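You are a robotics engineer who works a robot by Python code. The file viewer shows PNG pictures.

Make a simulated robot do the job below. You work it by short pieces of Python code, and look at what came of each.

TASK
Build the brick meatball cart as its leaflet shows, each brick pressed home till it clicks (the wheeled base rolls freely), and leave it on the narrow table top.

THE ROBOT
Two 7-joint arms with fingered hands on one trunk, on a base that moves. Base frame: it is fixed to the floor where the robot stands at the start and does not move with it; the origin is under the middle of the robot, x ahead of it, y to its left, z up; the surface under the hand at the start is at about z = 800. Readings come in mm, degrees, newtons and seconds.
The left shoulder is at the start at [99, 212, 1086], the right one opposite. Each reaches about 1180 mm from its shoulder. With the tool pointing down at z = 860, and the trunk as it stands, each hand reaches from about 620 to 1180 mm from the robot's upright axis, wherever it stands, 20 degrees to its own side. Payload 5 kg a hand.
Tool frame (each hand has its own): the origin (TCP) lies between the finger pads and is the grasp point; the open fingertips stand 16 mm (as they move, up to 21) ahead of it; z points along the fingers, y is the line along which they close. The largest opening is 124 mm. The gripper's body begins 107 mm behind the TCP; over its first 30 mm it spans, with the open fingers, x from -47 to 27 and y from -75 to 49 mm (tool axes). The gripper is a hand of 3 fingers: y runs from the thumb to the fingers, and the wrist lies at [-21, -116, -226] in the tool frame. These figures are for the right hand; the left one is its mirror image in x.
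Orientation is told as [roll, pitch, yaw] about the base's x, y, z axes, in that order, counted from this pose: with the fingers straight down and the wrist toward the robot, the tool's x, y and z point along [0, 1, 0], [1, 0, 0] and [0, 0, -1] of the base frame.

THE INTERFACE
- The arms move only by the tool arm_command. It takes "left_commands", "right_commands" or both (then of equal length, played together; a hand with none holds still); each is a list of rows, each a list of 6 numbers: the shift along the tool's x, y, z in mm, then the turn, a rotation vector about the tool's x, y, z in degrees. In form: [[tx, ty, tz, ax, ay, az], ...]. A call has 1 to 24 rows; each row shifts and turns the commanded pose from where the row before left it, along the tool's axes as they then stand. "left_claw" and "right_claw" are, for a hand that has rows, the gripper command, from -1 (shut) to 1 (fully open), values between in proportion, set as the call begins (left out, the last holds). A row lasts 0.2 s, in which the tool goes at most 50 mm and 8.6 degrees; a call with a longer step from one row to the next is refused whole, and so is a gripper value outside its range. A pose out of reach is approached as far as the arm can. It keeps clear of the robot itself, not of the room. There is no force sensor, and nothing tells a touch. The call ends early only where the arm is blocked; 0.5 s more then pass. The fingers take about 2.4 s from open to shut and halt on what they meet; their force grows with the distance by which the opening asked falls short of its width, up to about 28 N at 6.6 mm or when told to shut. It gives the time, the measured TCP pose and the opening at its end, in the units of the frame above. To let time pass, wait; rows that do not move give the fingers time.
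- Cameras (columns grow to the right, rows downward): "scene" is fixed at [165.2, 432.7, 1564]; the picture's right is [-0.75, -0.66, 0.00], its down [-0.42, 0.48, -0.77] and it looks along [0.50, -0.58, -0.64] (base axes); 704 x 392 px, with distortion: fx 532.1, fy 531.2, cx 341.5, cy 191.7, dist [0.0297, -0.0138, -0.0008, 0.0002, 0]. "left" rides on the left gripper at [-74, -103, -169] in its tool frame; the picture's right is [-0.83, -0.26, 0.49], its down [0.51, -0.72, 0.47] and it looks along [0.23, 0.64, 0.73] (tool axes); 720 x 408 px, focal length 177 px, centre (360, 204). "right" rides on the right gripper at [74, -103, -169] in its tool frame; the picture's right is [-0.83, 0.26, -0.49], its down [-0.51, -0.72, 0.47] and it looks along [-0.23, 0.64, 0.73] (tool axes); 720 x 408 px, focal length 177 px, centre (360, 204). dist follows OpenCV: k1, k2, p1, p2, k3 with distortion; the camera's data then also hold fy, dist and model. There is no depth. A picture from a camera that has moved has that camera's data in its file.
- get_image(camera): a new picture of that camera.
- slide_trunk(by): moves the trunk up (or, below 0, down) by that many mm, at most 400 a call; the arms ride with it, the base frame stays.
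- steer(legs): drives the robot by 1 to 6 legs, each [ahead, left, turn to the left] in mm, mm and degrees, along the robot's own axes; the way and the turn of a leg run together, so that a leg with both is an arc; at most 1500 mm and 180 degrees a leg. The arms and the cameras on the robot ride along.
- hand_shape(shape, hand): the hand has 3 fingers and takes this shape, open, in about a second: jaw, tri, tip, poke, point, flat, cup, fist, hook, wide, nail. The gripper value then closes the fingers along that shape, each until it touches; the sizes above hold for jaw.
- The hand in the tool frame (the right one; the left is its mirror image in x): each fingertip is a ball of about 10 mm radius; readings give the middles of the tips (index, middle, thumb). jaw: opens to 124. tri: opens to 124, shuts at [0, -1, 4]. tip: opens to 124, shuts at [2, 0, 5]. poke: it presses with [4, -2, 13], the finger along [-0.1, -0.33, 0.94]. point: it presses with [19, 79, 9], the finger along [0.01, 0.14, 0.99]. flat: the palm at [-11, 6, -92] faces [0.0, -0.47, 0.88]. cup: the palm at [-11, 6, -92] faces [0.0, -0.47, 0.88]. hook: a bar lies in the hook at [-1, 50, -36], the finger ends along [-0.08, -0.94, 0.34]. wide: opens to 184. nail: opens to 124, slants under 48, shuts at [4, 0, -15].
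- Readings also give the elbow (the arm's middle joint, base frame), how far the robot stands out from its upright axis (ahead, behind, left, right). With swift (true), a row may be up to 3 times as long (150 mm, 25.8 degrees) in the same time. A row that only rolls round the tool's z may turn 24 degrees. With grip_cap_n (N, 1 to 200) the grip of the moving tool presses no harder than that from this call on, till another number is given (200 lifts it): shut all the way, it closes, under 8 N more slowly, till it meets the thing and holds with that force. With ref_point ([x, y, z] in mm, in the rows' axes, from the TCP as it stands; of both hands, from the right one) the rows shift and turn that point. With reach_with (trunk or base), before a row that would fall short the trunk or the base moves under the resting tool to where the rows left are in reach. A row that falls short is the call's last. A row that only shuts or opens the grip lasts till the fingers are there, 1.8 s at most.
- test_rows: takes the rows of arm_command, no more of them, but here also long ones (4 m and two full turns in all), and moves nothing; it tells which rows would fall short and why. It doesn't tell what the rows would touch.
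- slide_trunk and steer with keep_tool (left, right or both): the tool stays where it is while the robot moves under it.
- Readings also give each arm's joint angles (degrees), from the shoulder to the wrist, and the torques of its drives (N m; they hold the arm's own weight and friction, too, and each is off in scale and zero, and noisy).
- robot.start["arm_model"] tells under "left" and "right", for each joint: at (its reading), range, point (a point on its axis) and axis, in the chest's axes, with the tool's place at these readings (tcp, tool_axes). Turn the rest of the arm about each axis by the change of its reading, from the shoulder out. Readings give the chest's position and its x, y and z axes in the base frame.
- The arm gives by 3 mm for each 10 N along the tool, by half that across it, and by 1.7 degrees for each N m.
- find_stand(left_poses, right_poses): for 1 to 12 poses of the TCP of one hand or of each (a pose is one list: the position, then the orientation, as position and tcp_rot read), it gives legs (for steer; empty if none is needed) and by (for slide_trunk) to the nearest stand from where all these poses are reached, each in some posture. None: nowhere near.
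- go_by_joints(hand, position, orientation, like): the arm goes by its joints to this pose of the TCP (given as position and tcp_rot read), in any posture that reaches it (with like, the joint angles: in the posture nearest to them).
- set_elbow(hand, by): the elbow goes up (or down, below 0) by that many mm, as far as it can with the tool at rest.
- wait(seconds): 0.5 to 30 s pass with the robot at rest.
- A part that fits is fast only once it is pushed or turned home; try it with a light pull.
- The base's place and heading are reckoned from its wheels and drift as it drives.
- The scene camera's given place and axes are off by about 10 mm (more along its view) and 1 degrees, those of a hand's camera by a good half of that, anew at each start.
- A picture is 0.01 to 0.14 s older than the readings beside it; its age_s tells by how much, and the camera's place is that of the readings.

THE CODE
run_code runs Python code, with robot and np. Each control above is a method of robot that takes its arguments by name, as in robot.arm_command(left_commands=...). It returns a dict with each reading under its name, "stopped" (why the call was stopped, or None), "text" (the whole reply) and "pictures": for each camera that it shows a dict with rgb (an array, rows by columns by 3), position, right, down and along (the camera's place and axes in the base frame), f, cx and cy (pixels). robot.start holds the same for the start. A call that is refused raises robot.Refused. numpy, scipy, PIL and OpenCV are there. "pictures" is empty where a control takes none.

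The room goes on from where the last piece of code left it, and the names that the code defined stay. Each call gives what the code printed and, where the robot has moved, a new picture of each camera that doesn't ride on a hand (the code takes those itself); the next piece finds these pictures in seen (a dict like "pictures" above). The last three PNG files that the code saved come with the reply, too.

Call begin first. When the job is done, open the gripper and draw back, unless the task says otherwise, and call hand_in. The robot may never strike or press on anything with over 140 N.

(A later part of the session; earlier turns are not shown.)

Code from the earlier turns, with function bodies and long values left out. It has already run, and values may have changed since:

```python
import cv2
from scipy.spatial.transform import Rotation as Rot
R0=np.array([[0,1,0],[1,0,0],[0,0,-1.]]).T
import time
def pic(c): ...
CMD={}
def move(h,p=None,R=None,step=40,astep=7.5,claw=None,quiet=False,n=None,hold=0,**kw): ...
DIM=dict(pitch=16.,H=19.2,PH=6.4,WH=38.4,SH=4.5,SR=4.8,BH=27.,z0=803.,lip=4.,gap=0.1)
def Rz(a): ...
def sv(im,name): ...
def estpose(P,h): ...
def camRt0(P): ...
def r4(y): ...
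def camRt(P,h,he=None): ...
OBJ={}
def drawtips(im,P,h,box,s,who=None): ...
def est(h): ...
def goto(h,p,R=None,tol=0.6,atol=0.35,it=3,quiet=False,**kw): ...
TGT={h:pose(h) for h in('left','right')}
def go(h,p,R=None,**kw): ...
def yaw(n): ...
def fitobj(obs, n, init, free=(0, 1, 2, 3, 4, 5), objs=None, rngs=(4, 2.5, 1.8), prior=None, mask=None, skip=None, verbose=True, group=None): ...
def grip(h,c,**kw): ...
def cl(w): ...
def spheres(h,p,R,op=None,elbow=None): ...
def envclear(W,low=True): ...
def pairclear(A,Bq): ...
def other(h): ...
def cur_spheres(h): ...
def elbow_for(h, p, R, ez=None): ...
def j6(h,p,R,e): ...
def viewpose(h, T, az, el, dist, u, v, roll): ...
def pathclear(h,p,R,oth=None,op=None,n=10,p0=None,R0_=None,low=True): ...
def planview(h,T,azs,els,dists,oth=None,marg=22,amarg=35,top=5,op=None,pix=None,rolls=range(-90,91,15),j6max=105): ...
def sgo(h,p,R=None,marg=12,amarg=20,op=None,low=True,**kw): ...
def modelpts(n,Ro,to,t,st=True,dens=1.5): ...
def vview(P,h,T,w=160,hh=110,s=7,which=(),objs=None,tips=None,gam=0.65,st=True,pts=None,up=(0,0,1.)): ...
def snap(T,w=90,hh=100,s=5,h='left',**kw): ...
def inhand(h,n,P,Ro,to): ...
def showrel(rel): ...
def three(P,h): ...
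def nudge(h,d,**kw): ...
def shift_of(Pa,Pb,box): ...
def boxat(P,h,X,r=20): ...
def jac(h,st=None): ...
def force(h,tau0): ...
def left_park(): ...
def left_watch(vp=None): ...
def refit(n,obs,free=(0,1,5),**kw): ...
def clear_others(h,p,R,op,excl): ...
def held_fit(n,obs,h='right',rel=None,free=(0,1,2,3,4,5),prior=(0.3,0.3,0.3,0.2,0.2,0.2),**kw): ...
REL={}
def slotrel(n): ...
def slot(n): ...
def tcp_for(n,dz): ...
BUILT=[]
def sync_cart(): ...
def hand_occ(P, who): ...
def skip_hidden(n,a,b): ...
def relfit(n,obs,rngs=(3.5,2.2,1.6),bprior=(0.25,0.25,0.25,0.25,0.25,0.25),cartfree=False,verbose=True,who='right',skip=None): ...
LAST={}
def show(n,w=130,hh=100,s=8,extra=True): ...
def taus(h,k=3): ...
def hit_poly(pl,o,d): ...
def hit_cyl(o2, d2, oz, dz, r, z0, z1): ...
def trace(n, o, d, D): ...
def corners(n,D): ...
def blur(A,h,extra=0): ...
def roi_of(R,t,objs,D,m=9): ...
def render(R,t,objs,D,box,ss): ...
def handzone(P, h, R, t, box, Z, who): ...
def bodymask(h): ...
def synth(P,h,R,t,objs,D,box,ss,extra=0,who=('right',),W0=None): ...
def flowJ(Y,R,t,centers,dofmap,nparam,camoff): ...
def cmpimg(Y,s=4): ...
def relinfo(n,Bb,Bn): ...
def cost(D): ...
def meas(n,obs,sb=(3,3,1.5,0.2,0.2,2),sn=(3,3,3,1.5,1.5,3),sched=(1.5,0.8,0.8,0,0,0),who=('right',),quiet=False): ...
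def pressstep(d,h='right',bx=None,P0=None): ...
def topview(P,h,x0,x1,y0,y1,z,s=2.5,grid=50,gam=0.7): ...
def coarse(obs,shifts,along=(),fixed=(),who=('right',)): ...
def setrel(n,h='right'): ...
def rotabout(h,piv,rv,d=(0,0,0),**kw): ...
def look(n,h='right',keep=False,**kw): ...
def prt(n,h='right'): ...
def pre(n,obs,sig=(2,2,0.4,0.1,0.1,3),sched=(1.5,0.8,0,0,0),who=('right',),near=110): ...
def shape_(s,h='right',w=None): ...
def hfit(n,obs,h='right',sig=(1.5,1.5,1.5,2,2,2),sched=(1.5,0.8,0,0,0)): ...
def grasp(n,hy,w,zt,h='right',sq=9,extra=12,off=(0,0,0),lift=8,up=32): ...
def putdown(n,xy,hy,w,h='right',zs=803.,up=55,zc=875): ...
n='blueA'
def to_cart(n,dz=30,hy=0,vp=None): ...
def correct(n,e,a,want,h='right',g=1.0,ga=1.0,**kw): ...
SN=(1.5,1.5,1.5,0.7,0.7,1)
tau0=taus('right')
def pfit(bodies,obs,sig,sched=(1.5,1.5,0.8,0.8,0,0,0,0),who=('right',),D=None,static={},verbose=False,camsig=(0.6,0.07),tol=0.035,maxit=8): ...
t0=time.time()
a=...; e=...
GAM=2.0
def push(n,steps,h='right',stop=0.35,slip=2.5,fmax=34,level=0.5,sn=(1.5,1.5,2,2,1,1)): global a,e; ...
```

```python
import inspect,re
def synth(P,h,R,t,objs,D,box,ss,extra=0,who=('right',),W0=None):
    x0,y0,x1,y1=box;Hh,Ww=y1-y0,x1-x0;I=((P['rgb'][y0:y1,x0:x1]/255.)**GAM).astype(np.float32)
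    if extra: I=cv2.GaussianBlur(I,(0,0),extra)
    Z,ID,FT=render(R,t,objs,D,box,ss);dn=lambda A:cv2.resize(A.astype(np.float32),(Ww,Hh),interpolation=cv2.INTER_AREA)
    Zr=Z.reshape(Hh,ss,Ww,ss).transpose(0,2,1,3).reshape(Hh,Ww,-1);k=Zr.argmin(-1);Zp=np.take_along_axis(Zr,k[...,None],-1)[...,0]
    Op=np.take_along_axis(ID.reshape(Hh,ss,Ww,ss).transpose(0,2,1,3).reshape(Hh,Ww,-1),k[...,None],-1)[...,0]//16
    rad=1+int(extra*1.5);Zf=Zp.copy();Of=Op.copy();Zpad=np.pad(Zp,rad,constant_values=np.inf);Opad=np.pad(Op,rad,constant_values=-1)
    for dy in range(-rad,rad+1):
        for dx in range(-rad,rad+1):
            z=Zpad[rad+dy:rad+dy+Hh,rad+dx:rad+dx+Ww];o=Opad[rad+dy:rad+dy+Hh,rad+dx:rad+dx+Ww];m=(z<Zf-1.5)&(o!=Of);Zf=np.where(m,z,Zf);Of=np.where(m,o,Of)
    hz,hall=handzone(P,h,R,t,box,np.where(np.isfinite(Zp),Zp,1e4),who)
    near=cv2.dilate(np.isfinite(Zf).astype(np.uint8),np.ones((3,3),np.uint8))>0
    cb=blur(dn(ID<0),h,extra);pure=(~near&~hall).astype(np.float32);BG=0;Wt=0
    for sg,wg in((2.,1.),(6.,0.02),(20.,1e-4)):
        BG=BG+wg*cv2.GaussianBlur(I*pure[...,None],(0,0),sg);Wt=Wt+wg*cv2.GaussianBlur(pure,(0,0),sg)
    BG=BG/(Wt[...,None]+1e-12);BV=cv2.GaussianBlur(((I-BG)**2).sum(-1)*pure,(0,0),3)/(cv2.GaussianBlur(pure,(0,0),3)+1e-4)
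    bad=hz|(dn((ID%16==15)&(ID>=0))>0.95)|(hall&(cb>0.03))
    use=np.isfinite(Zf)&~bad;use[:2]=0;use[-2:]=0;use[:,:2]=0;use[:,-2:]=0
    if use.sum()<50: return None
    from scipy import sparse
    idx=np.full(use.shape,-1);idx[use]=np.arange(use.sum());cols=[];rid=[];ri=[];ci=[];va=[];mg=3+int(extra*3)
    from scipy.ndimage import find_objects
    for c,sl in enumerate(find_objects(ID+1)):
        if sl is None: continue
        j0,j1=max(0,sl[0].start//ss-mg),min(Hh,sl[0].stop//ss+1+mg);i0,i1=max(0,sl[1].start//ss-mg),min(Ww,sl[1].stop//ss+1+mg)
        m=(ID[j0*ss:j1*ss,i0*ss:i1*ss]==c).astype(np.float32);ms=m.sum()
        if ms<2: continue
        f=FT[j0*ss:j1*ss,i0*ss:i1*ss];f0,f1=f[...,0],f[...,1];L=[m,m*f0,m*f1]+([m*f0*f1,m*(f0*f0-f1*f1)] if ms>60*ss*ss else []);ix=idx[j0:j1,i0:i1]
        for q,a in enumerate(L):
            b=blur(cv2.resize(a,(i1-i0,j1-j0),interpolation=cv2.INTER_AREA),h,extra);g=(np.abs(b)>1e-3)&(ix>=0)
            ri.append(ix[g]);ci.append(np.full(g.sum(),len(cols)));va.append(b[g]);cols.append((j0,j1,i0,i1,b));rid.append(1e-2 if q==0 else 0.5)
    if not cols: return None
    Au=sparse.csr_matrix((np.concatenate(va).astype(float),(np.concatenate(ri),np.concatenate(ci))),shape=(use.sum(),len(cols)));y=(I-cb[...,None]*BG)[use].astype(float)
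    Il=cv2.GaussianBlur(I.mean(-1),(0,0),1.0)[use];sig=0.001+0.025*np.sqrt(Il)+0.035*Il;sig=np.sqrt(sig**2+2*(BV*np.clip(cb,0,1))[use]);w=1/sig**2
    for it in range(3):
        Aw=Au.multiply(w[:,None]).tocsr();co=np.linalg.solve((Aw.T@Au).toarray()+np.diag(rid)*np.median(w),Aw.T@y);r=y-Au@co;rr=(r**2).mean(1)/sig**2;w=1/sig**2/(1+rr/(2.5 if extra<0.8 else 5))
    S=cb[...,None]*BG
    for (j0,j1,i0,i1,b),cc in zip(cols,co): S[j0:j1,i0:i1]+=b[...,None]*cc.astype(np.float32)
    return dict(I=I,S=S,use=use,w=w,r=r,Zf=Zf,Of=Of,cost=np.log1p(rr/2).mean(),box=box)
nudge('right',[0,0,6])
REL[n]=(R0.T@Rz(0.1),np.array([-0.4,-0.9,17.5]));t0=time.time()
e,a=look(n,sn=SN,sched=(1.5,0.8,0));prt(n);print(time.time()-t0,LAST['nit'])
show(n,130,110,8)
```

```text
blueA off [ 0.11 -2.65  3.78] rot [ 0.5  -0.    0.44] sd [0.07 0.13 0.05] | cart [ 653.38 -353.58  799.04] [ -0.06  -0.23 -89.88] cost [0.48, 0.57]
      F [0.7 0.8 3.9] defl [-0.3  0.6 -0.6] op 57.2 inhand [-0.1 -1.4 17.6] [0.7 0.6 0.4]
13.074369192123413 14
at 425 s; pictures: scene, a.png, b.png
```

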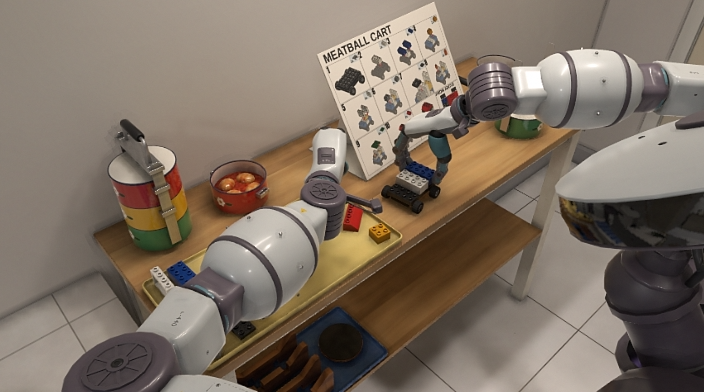

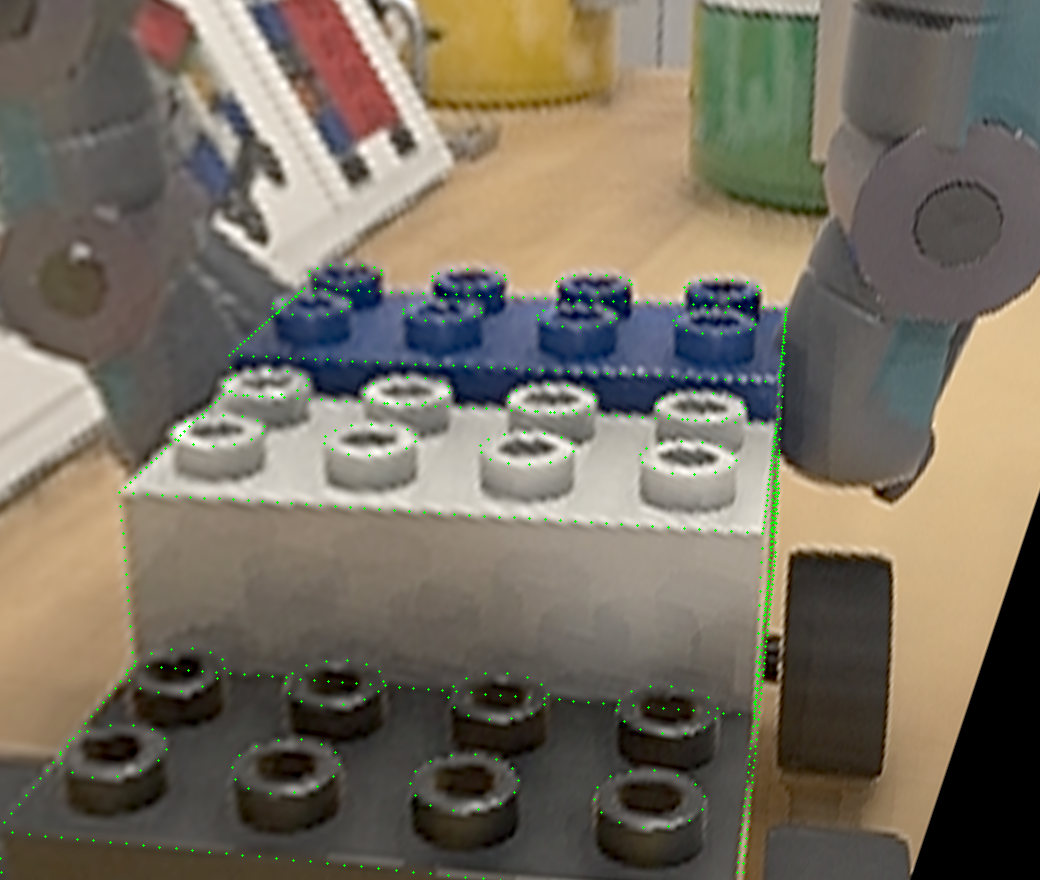

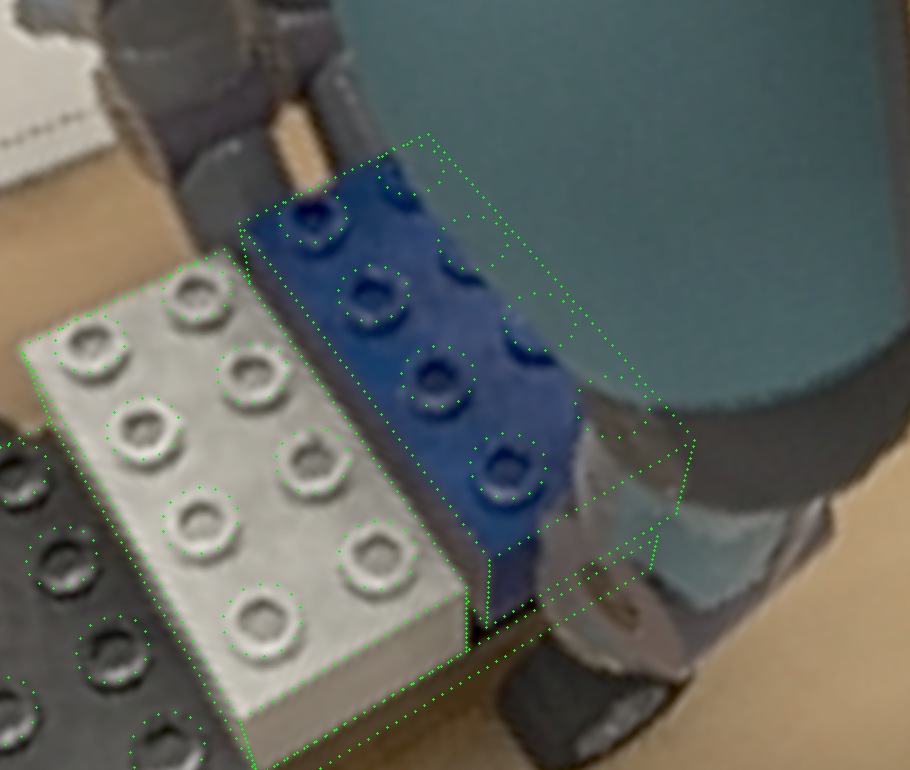

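```python
nudge('right',[0,0,4]);e,a=look(n,sn=SN,sched=(0.8,0))
rotabout('right',OBJ[n][1],[13,0,0],[0,0,2],astep=3)
e,a=look(n,sn=SN,sched=(1.5,0.8,0));prt(n)
def correct(n,e,a,want,wanta=(0,0,0),h='right',g=1.0,ga=1.0,**kw):
    dR=Rot.from_rotvec((np.array(wanta)-np.array(a))*ga,degrees=True).as_matrix();arm=CMD[h][1]@REL[n][1]
    d=-(e-np.array(want,float))*g+arm-dR@arm
    move(h,CMD[h][0]+d,dR@CMD[h][1],quiet=True,step=kw.pop('step',5),**kw);TGT[h]=(TGT[h][0]+d,dR@TGT[h][1])
correct(n,e,a,[0,-2.2,5.8],[13,0,0],ga=0.7);e,a=look(n,sn=SN,sched=(0.8,0));tau0=taus('right');prt(n)
show(n,130,110,8)
```

```text
blueA off [-0.2  -2.76  5.79] rot [-0.05 -0.03  0.58] sd [0.07 0.13 0.06] | cart [ 653.68 -353.84  799.  ] [ -0.1   -0.24 -89.88] cost [0.51, 0.51]
blueA off [-1.09 -3.92  8.81] rot [13.18 -0.03  0.82] sd [0.07 0.11 0.06] | cart [ 653.45 -352.96  798.95] [ -0.05  -0.22 -89.83] cost [0.56, 0.51]
      F [ 1.   0.3 -0. ] defl [-1.5  0.2 -1.8] op 57.2 inhand [ 0.1 -1.5 17.5] [0.4 0.3 0.7]
blueA off [ 0.02 -2.38  6.46] rot [13.55 -0.06 -0.02] sd [0.07 0.12 0.06] | cart [ 653.44 -353.26  799.  ] [ -0.02  -0.22 -89.8 ] cost [0.52, 0.51]
      F [-0. -0. -0.] defl [-1.2 -0.5 -1.2] op 57.2 inhand [ 0.1 -1.5 17.5] [0.7 0.3 0.6]
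at 428 s; pictures: scene, a.png, b.png
```

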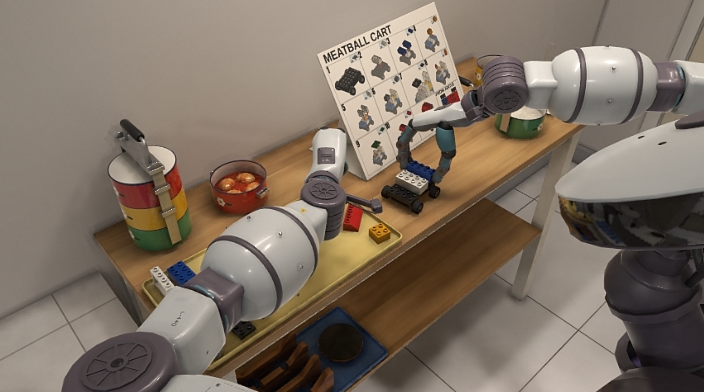

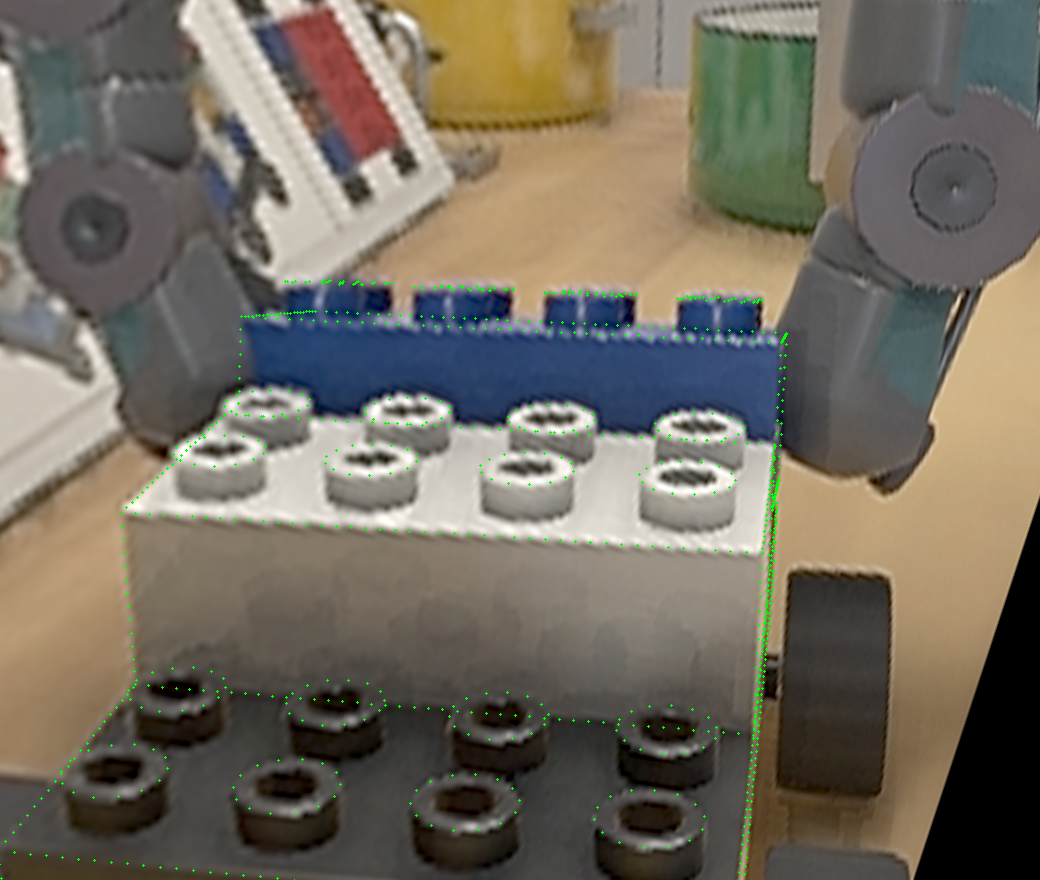

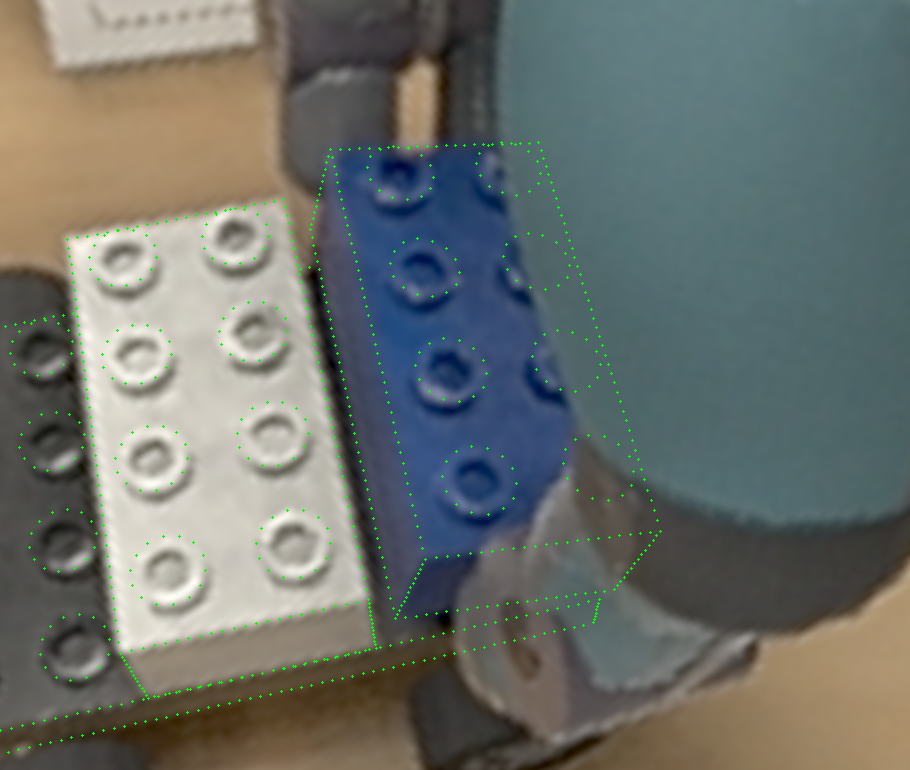

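```python
correct(n,e,a,[0,0.0,5.5],[13.5,0,0],ga=0.5);e,a=look(n,sn=SN,sched=(0.8,0));prt(n)
correct(n,e,a,[0,0.3,3.4],[13.5,0,0],ga=0.5);e,a=look(n,sn=SN,sched=(0.8,0));prt(n)
nudge('right',[0,0,-1.2]);e,a=look(n,sn=SN,sb=(2,2,1.5,1.5,0.3,1.5),sched=(0.8,0));prt(n)
show(n,130,110,8)
```

```text
blueA off [-0.06 -0.41  6.52] rot [13.38 -0.04  0.1 ] sd [0.07 0.12 0.05] | cart [ 653.79 -352.9   798.94] [ -0.02  -0.22 -89.77] cost [0.52, 0.53]
      F [ 0.6  0.6 -1.4] defl [-0.7 -0.1 -0. ] op 57.2 inhand [-0.  -1.5 17.6] [0.5 0.4 0.8]
blueA off [ 0.13 -0.18  4.34] rot [11.05 -0.04  0.38] sd [0.07 0.12 0.05] | cart [ 653.61 -351.33  800.04] [ -0.     1.05 -90.16] cost [0.54, 0.55]
      F [-0.3  0.9  3. ] defl [-1.   0.6  1.3] op 57.2 inhand [-0.3 -1.5 17.4] [-0.5  0.5  0.6]
blueA off [ 0.24 -2.21  2.65] rot [ 7.7  -0.25 -0.07] sd [0.08 0.13 0.07] | cart [ 653.63 -348.41  802.12] [ -0.11   4.32 -90.35] cost [1.16, 0.92]
      F [-0.5  1.   4. ] defl [-1.4 -0.3  0.9] op 57.1 inhand [-0.3 -0.5 16.3] [-0.5  0.1 -0. ]
at 430 s; pictures: scene, a.png, b.png
```

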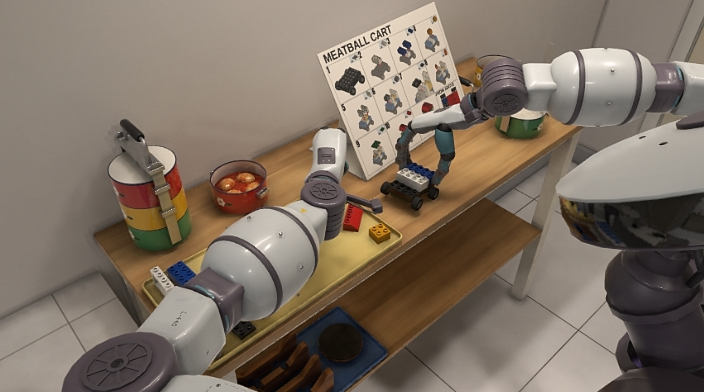

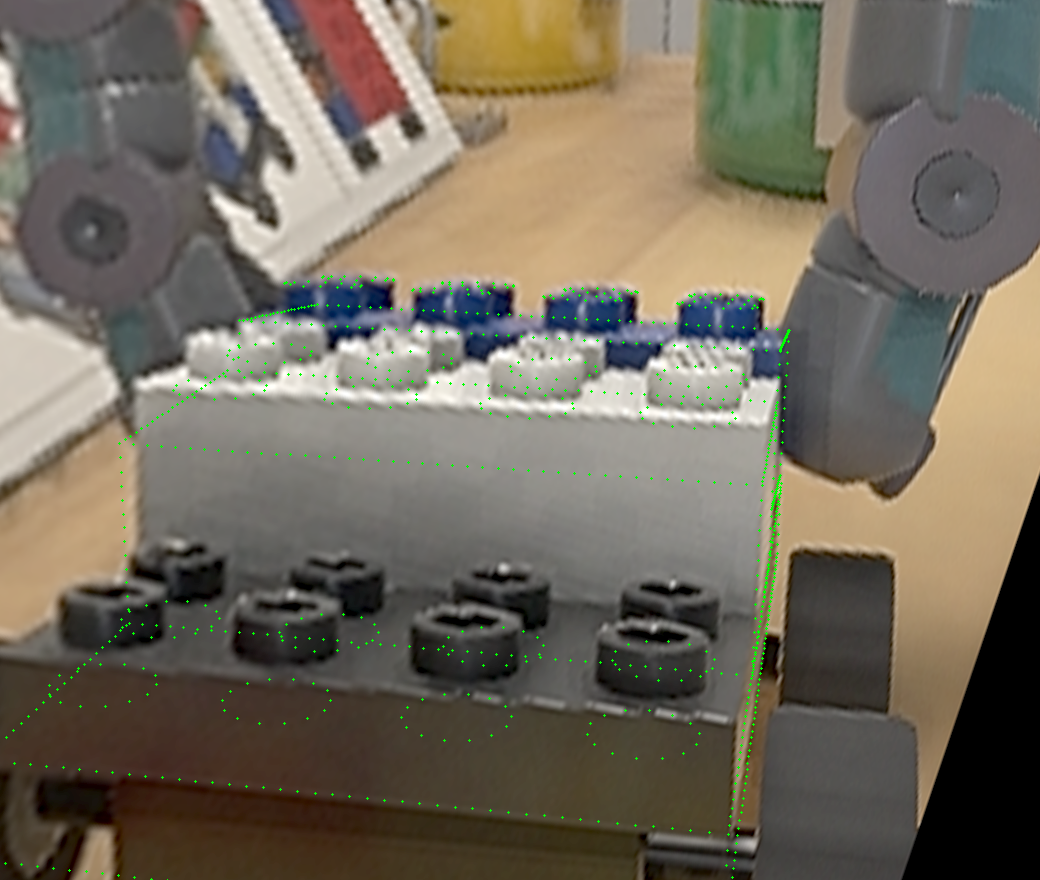

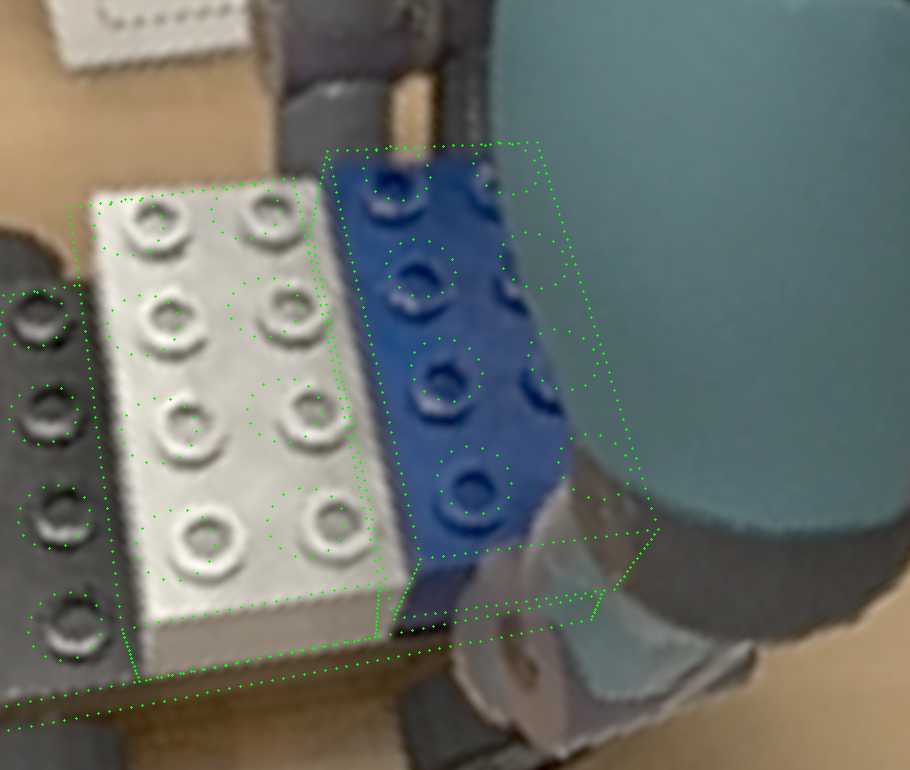

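```python
def cart_from(n,dz,rel=(0,0,0)):
    Rn,tn=OBJ[n];r=slotrel(n);Rb=Rot.from_rotvec(-np.array(rel,float),degrees=True).as_matrix()@Rn@r[0].T
    OBJ['base']=(Rb,tn-Rb@(r[1]+[0,0,dz]));sync_cart()
REL[n]=(R0.T@Rot.from_euler('xyz',[-0.5,0.4,0.6],degrees=True).as_matrix(),np.array([-0.2,-1.5,17.4]))
p,R,P=est('right');OBJ[n]=(R@REL[n][0],p+R@REL[n][1]);cart_from(n,3.0,[2,0,0])
e,a=look(n,sn=SN,sb=(2,3,3,3,0.5,1.5),sched=(2.5,1.5,0.8,0));prt(n)
show(n,130,110,8)
```

```text
blueA off [ 0.39 -0.98  2.68] rot [ 1.6  -0.16  0.14] sd [0.08 0.11 0.06] | cart [ 653.3  -346.64  805.56] [ -0.04  10.47 -90.23] cost [0.57, 0.51]
      F [-0.5  1.   4. ] defl [-1.4 -0.3  0.9] op 57.1 inhand [-0.5 -1.4 17.8] [-0.5  0.3  0.4]
at 430 s; pictures: a.png, b.png
```

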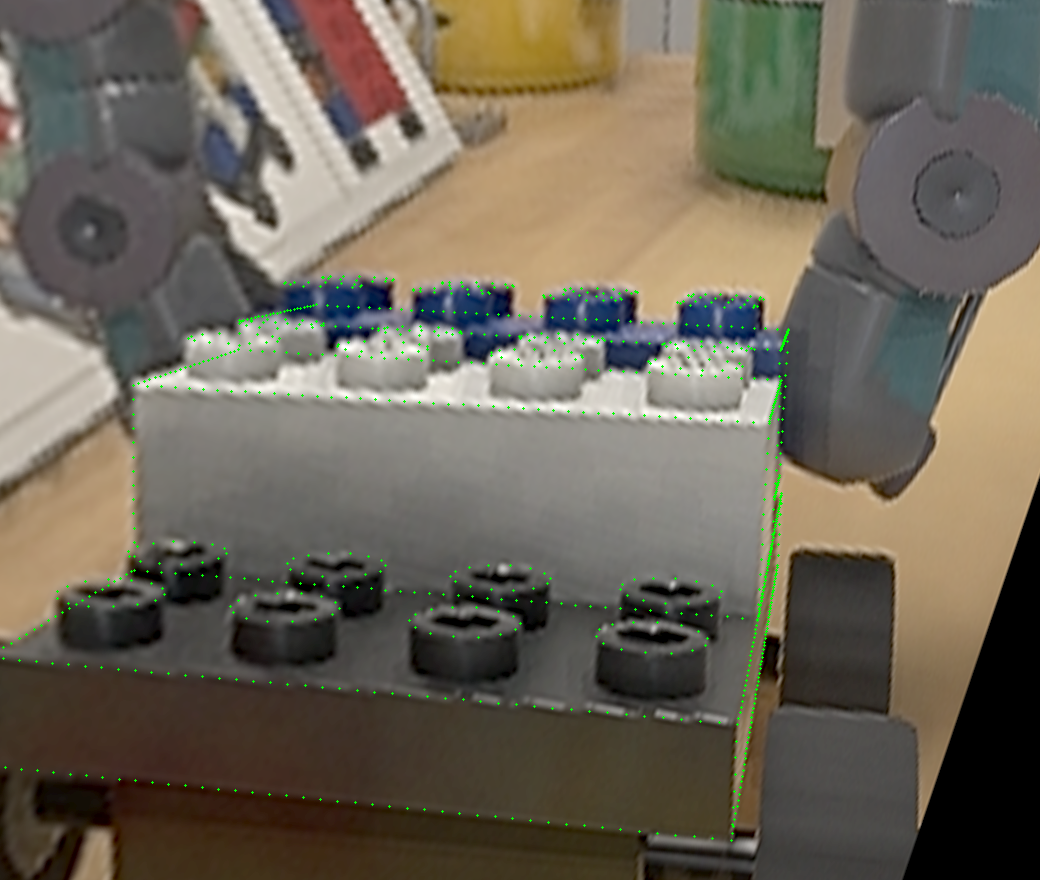

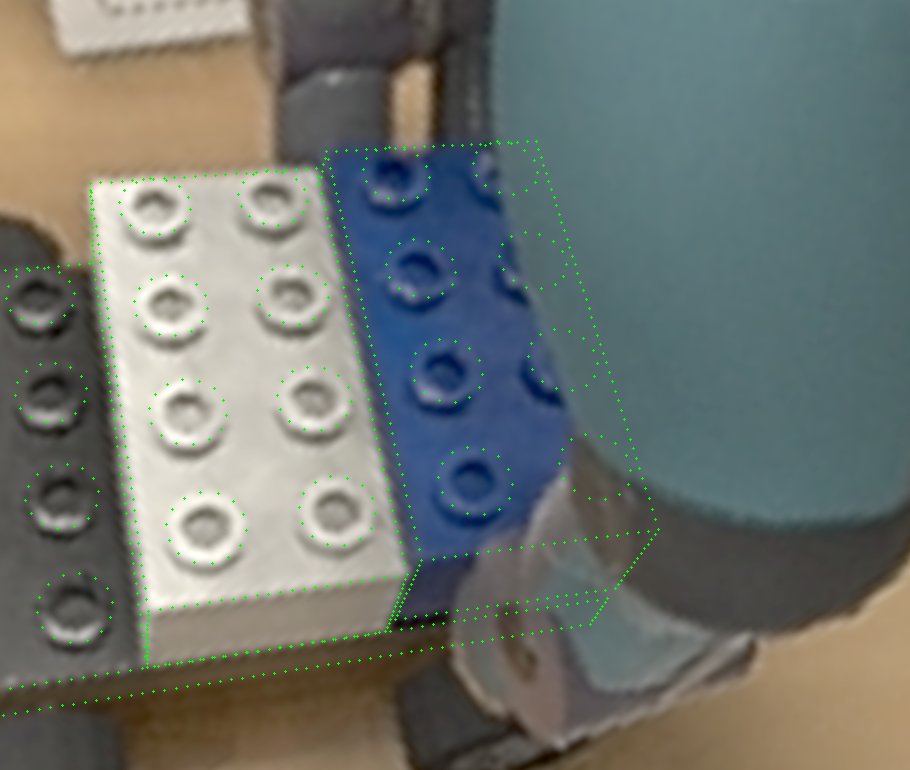

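```python
def rigid(piv,rv,names_):
    dR=Rot.from_rotvec(rv,degrees=True).as_matrix()
    for m in names_: OBJ[m]=(dR@OBJ[m][0],piv+dR@(OBJ[m][1]-piv))
axle=OBJ['base'][1]+OBJ['base'][0]@np.array([33,0,14.]);print(axle)
for ang,dz in((-4,-1.5),(-4,-1),(-3,-1)):
    rotabout('right',axle,[ang,0,0],[0,0,dz],astep=2);rigid(axle,[ang,0,0],['base',n]+BUILT)
    e,a=look(n,keep=True,sn=(1.5,2,1.5,2,0.7,1),sb=(2,3,3,3,0.5,1.5),sched=(1.5,0.8,0));prt(n)
show(n,130,110,8)
```

```text
[ 653.17 -381.64  813.33]
blueA off [ 0.33 -0.84  2.59] rot [ 1.19 -0.05 -0.12] sd [0.07 0.11 0.06] | cart [ 653.64 -346.96  802.92] [  0.03   6.47 -90.24] cost [0.51, 0.54]
      F [-2.7  1.2  5.1] defl [-0.5  0.4  1.7] op 57.1 inhand [-0.6 -1.8 17.6] [-1.   0.4 -0. ]
blueA off [ 0.31 -0.35  2.81] rot [ 1.25  0.07 -0.52] sd [0.07 0.1  0.05] | cart [ 653.51 -348.97  800.32] [ -0.05   2.23 -90.29] cost [0.56, 0.55]
      F [0.9 1.2 6.8] defl [-1.1 -0.8  2.7] op 57.1 inhand [-0.4 -1.6 17.5] [-1.   0.8 -0.4]
blueA off [ 0.27 -0.12  2.87] rot [ 1.35  0.07 -0.47] sd [0.07 0.1  0.05] | cart [ 653.45 -349.23  799.09] [ -0.05  -0.22 -90.3 ] cost [0.55, 0.53]
      F [0.6 1.6 5.8] defl [-1.2 -0.4  3.9] op 57.1 inhand [-0.2 -1.7 17.1] [-0.5  0.9 -0.4]
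at 432 s; pictures: scene, a.png, b.png
```

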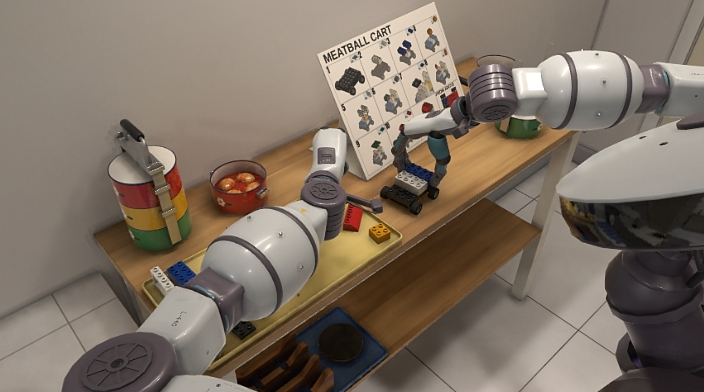

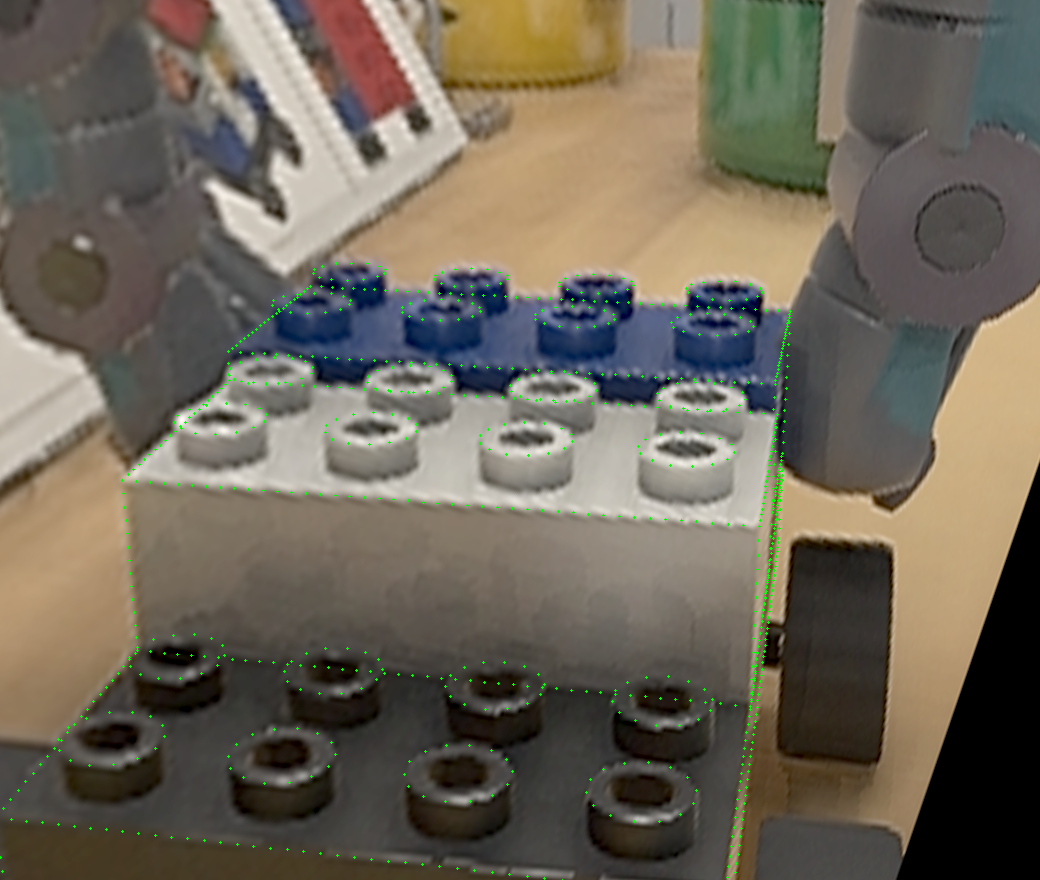

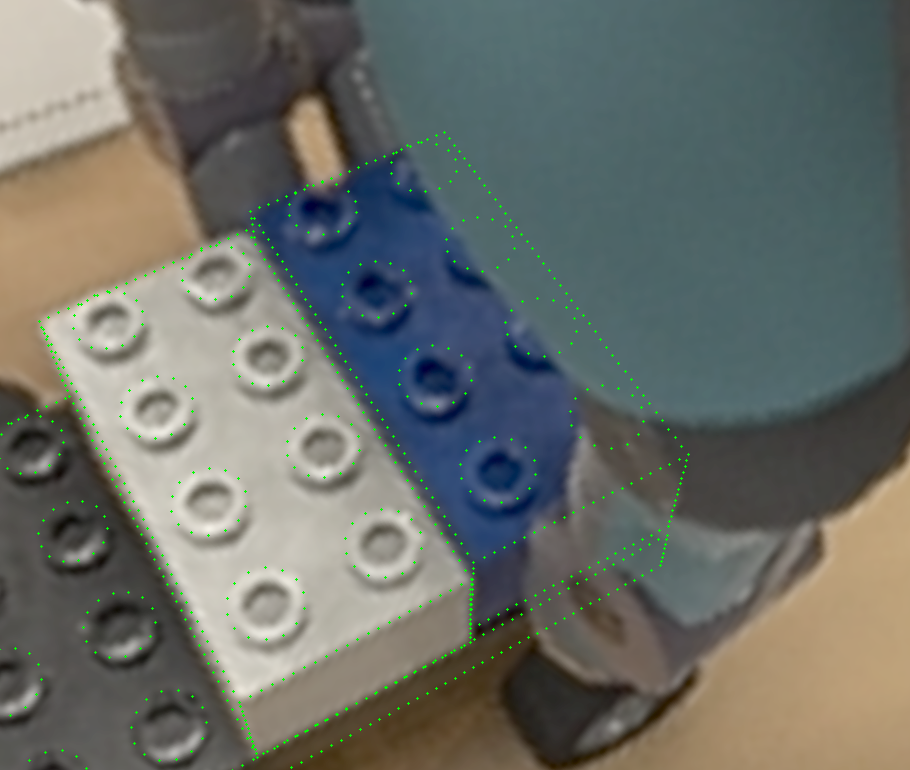

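```python
print(push(n,[3,3,2,2,2,2,1.5],level=0.6,fmax=30))
show(n,130,110,8)
```

```text
blueA off [0.24 0.06 2.72] rot [ 0.78 -0.17  0.1 ] sd [0.06 0.1  0.05] | cart [ 653.68 -348.76  798.98] [ -0.08  -0.19 -90.32] cost [0.57, 0.52]
      F [ 1.1  1.4 11.8] defl [-0.5  0.2  6.2] op 57.2 inhand [-0.1 -1.7 16.7] [-0.3  0.9  0.2]
blueA off [ 0.22 -0.08  2.5 ] rot [ 0.06 -0.14 -0.28] sd [0.06 0.1  0.05] | cart [ 653.3  -348.7   798.69] [ -0.08  -0.2  -90.29] cost [0.5, 0.56]
      F [-1.9  1.3 17.7] defl [-0.9  0.3  8.4] op 57.3 inhand [-0.3 -2.  16.4] [-0.5  0.9 -0.1]
blueA off [0.19 0.3  0.12] rot [-0.22 -0.36 -0.18] sd [0.06 0.12 0.05] | cart [ 653.17 -349.22  798.44] [ -0.1   -0.13 -90.26] cost [0.52, 0.56]
      F [-2.   1.3 16.6] defl [-1.1 -0.1  7.3] op 57.3 inhand [-0.2 -2.1 16.2] [-0.7  0.6  0. ]
down
at 434 s; pictures: scene, a.png, b.png
```

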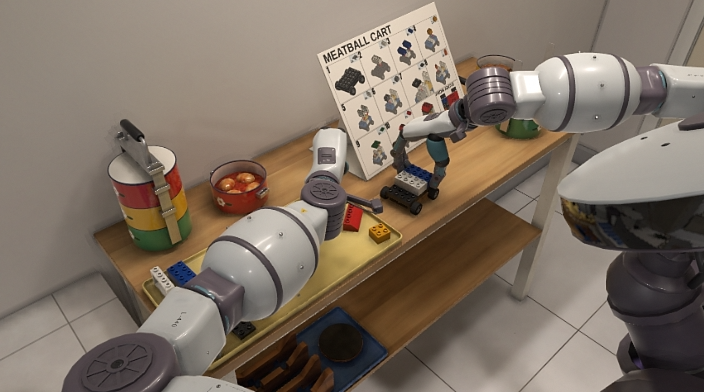

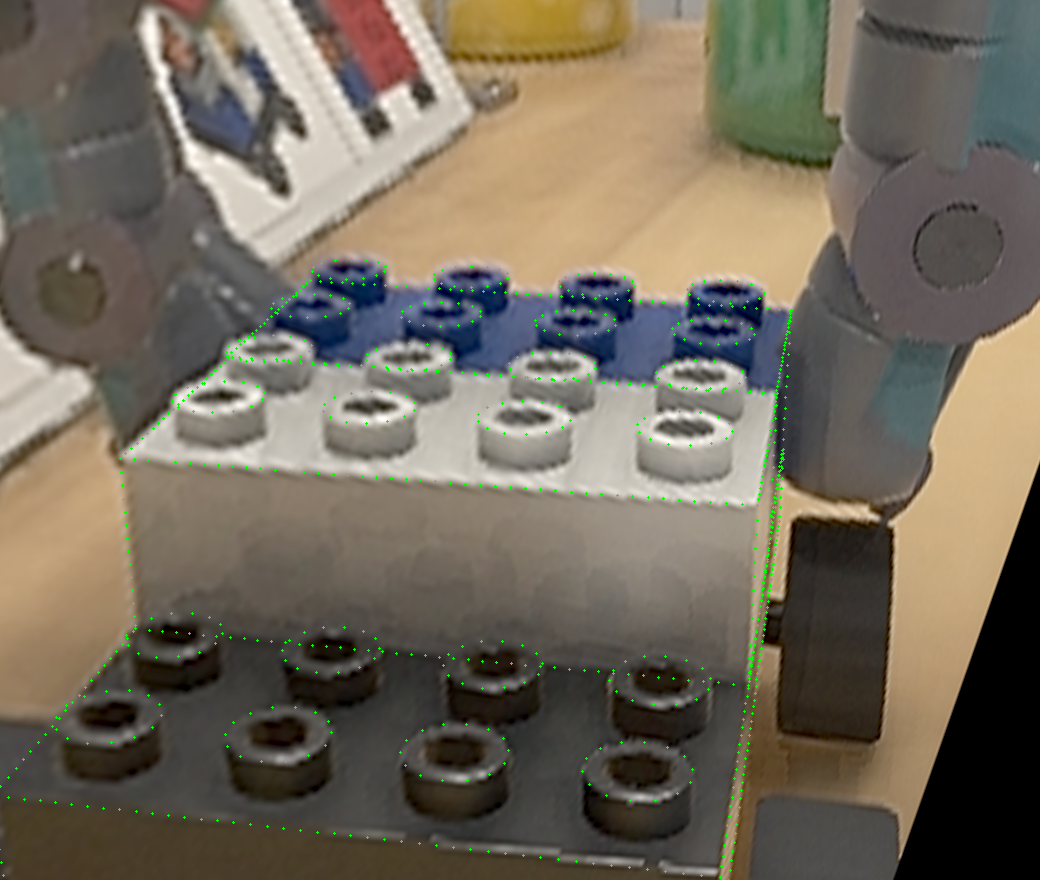

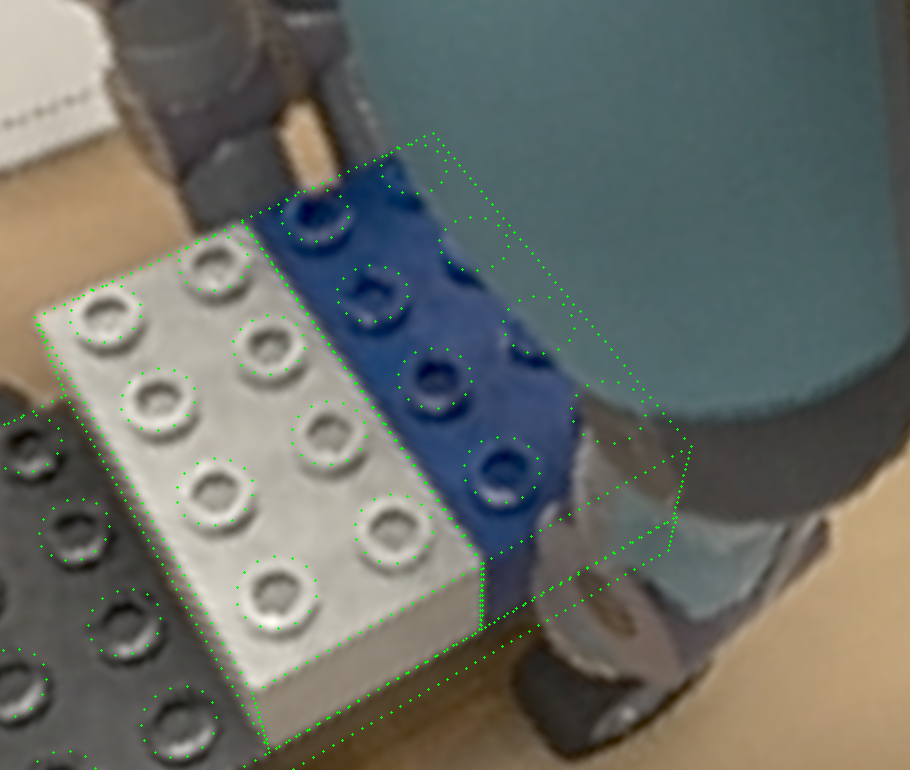

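```python
def unload(h='right',keepd=0.5):
    p,R,P=est(h);d=p[2]-TGT[h][0][2];nudge(h,[0,0,max(d-keepd,0)],step=4)
def pulltest(n,dz=5,h='right'):
    nudge(h,[0,0,dz],step=3);p,R,P=est(h);OBJ[n]=(R@REL[n][0],p+R@REL[n][1]);cart_from(n,0)
    e,a=look(n,h,keep=True,sn=SN,sb=(2,2,3,3,1,1.5),sched=(1.5,0.8,0));prt(n,h);return e,a
nudge('right',[0,0,-2.5]);unload()
e,a=pulltest(n,6)
show(n,130,110,8)
```

```text
blueA off [ 0.15  0.65 -0.01] rot [ 0.54 -0.25  0.06] sd [0.06 0.12 0.05] | cart [ 653.63 -350.31  801.8 ] [ -0.22  -1.37 -90.47] cost [0.49, 0.56]
      F [-2.6 -0.8 -0.2] defl [-1.2 -0.1 -0.8] op 56.5 inhand [-0.  -1.9 17.1] [-1.1  0.6  0.1]
at 437 s; pictures: scene, a.png, b.png
```

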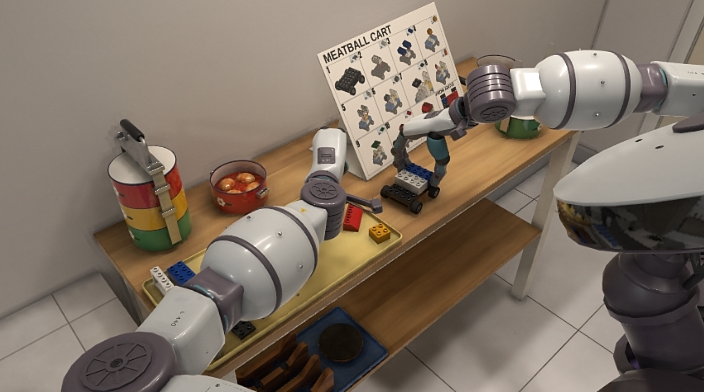

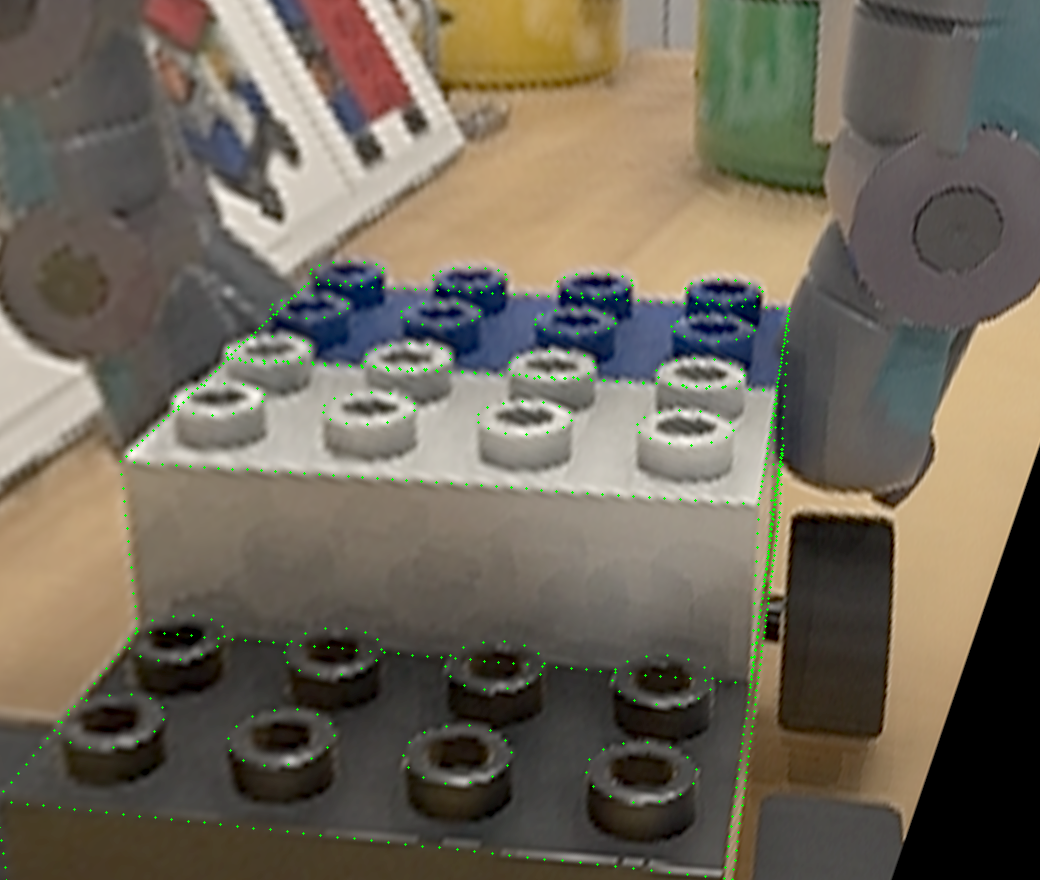

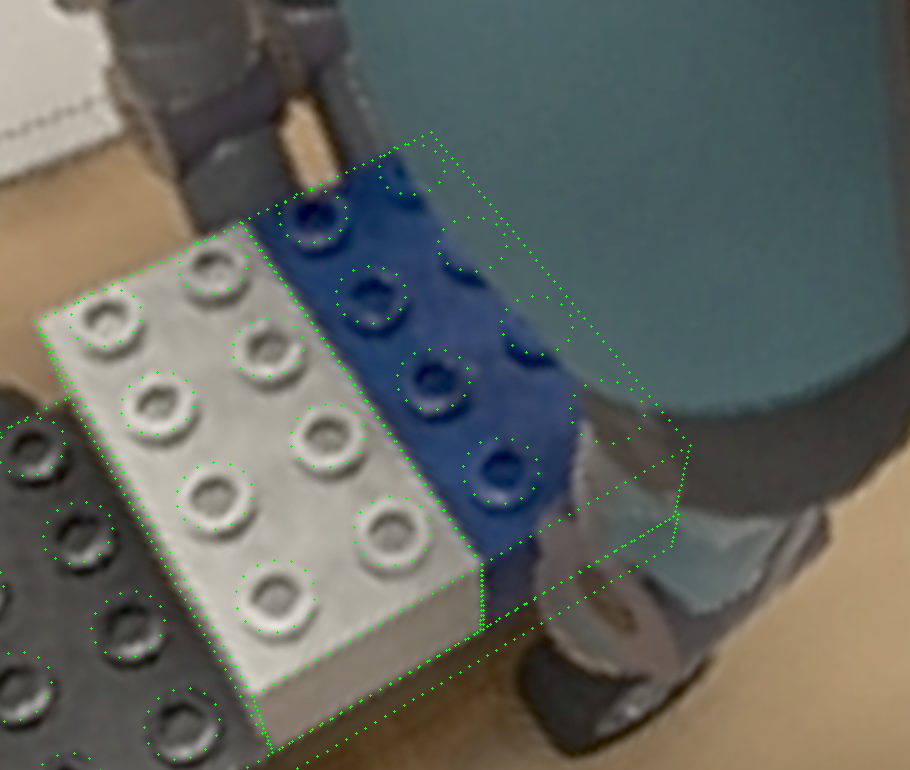

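```python
def setdown(n,ywant=None,h='right',w=64,up=55):
    BUILT.append(n)
    dy=0 if ywant is None else ywant-OBJ['base'][1][1];dz=OBJ['base'][1][2]-799.0
    if abs(dy)>1: nudge(h,[0,dy,1],step=6);dz+=1
    nudge(h,[0,0,-dz-1.5],step=3)
    OBJ['base']=(Rz(yaw('base')),OBJ['base'][1]*[1,1,0]+[0,dy,799.]);sync_cart()
    grip(h,cl(w+1));grip(h,cl(w+14));nudge(h,[0,0,up],step=10)
    obs=[(pic('right'),'right'),(pic('left'),'left')];meas(None,obs,sched=(2.5,1.5,0.8,0));return obs
setdown('blueA',-372)
sgo('right',[660,-420,950],[0,0,0],it=0,quiet=True)
p=TGT['left'][0]
sgo('left',p+[-35,90,90],it=0,quiet=True)
sgo('left',[740,100,980],[0,-20,-20],it=0,quiet=True)
grip('left',1);shape_('tip','left',76)
n='winB';c=OBJ[n][1]
P=sgo('left',[c[0]-15,c[1]+45,915],[0,0,-8],it=0)
pre(n,[(P,'left')],who=('left',));pre('blueB',[(P,'left')],who=('left',))
sv(vview(P,'left',c,160,140,6,[n,'blueB'],tips='left'),'a.png')
c=OBJ[n][1];print(clear_others('left',[c[0],c[1],838],[0,0,yaw(n)],76,[n]))
```

```text
right open 65.1 [[11.5, 42.0, 4.8], [-12.1, 42.0, 4.7], [-0.5, -43.4, 4.6]]
right open 76.3 [[11.4, 48.2, 5.2], [-11.9, 47.9, 5.0], [-0.3, -48.7, 4.2]]
cart [ 654.19 -371.23  799.15] [ -0.1   -0.04 -90.34] cost [0.54, 0.44]
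left open 117.3 [[-9.0, 69.3, 5.2], [15.8, 70.5, 5.0], [-0.5, -72.3, 2.6]]
tip 113.1 [[-1.2, 67.1, 4.6], [12.9, -4.0, -57.5], [-0.5, -72.3, 2.6]]
left open 75.4 [[0.1, 47.0, 5.2], [12.9, -4.0, -57.5], [0.3, -48.9, 4.2]]
left at [815.42 202.74 917.62] [-0.4  -0.12 -7.85] res [-0.69 -0.59  2.62] its 0 cmd-p [0. 0. 0.] open 75.5 q [ 150.   51. -114.  106.   73.  -56.   55.]
winB [830.96 158.46 803.07] [ 0.03 -0.01 -7.76] [0.57]
blueB [828.18 120.12 803.  ] [ 0.    0.01 -3.69] [0.57]
{'table': 20.0, 'tiffin': 21.9, 'pot': 161.3, 'gpot': 769.4, 'leaf': 426.8, 'wall': 137.8, 'bricks': 7.8}
at 460 s; pictures: scene, a.png
```

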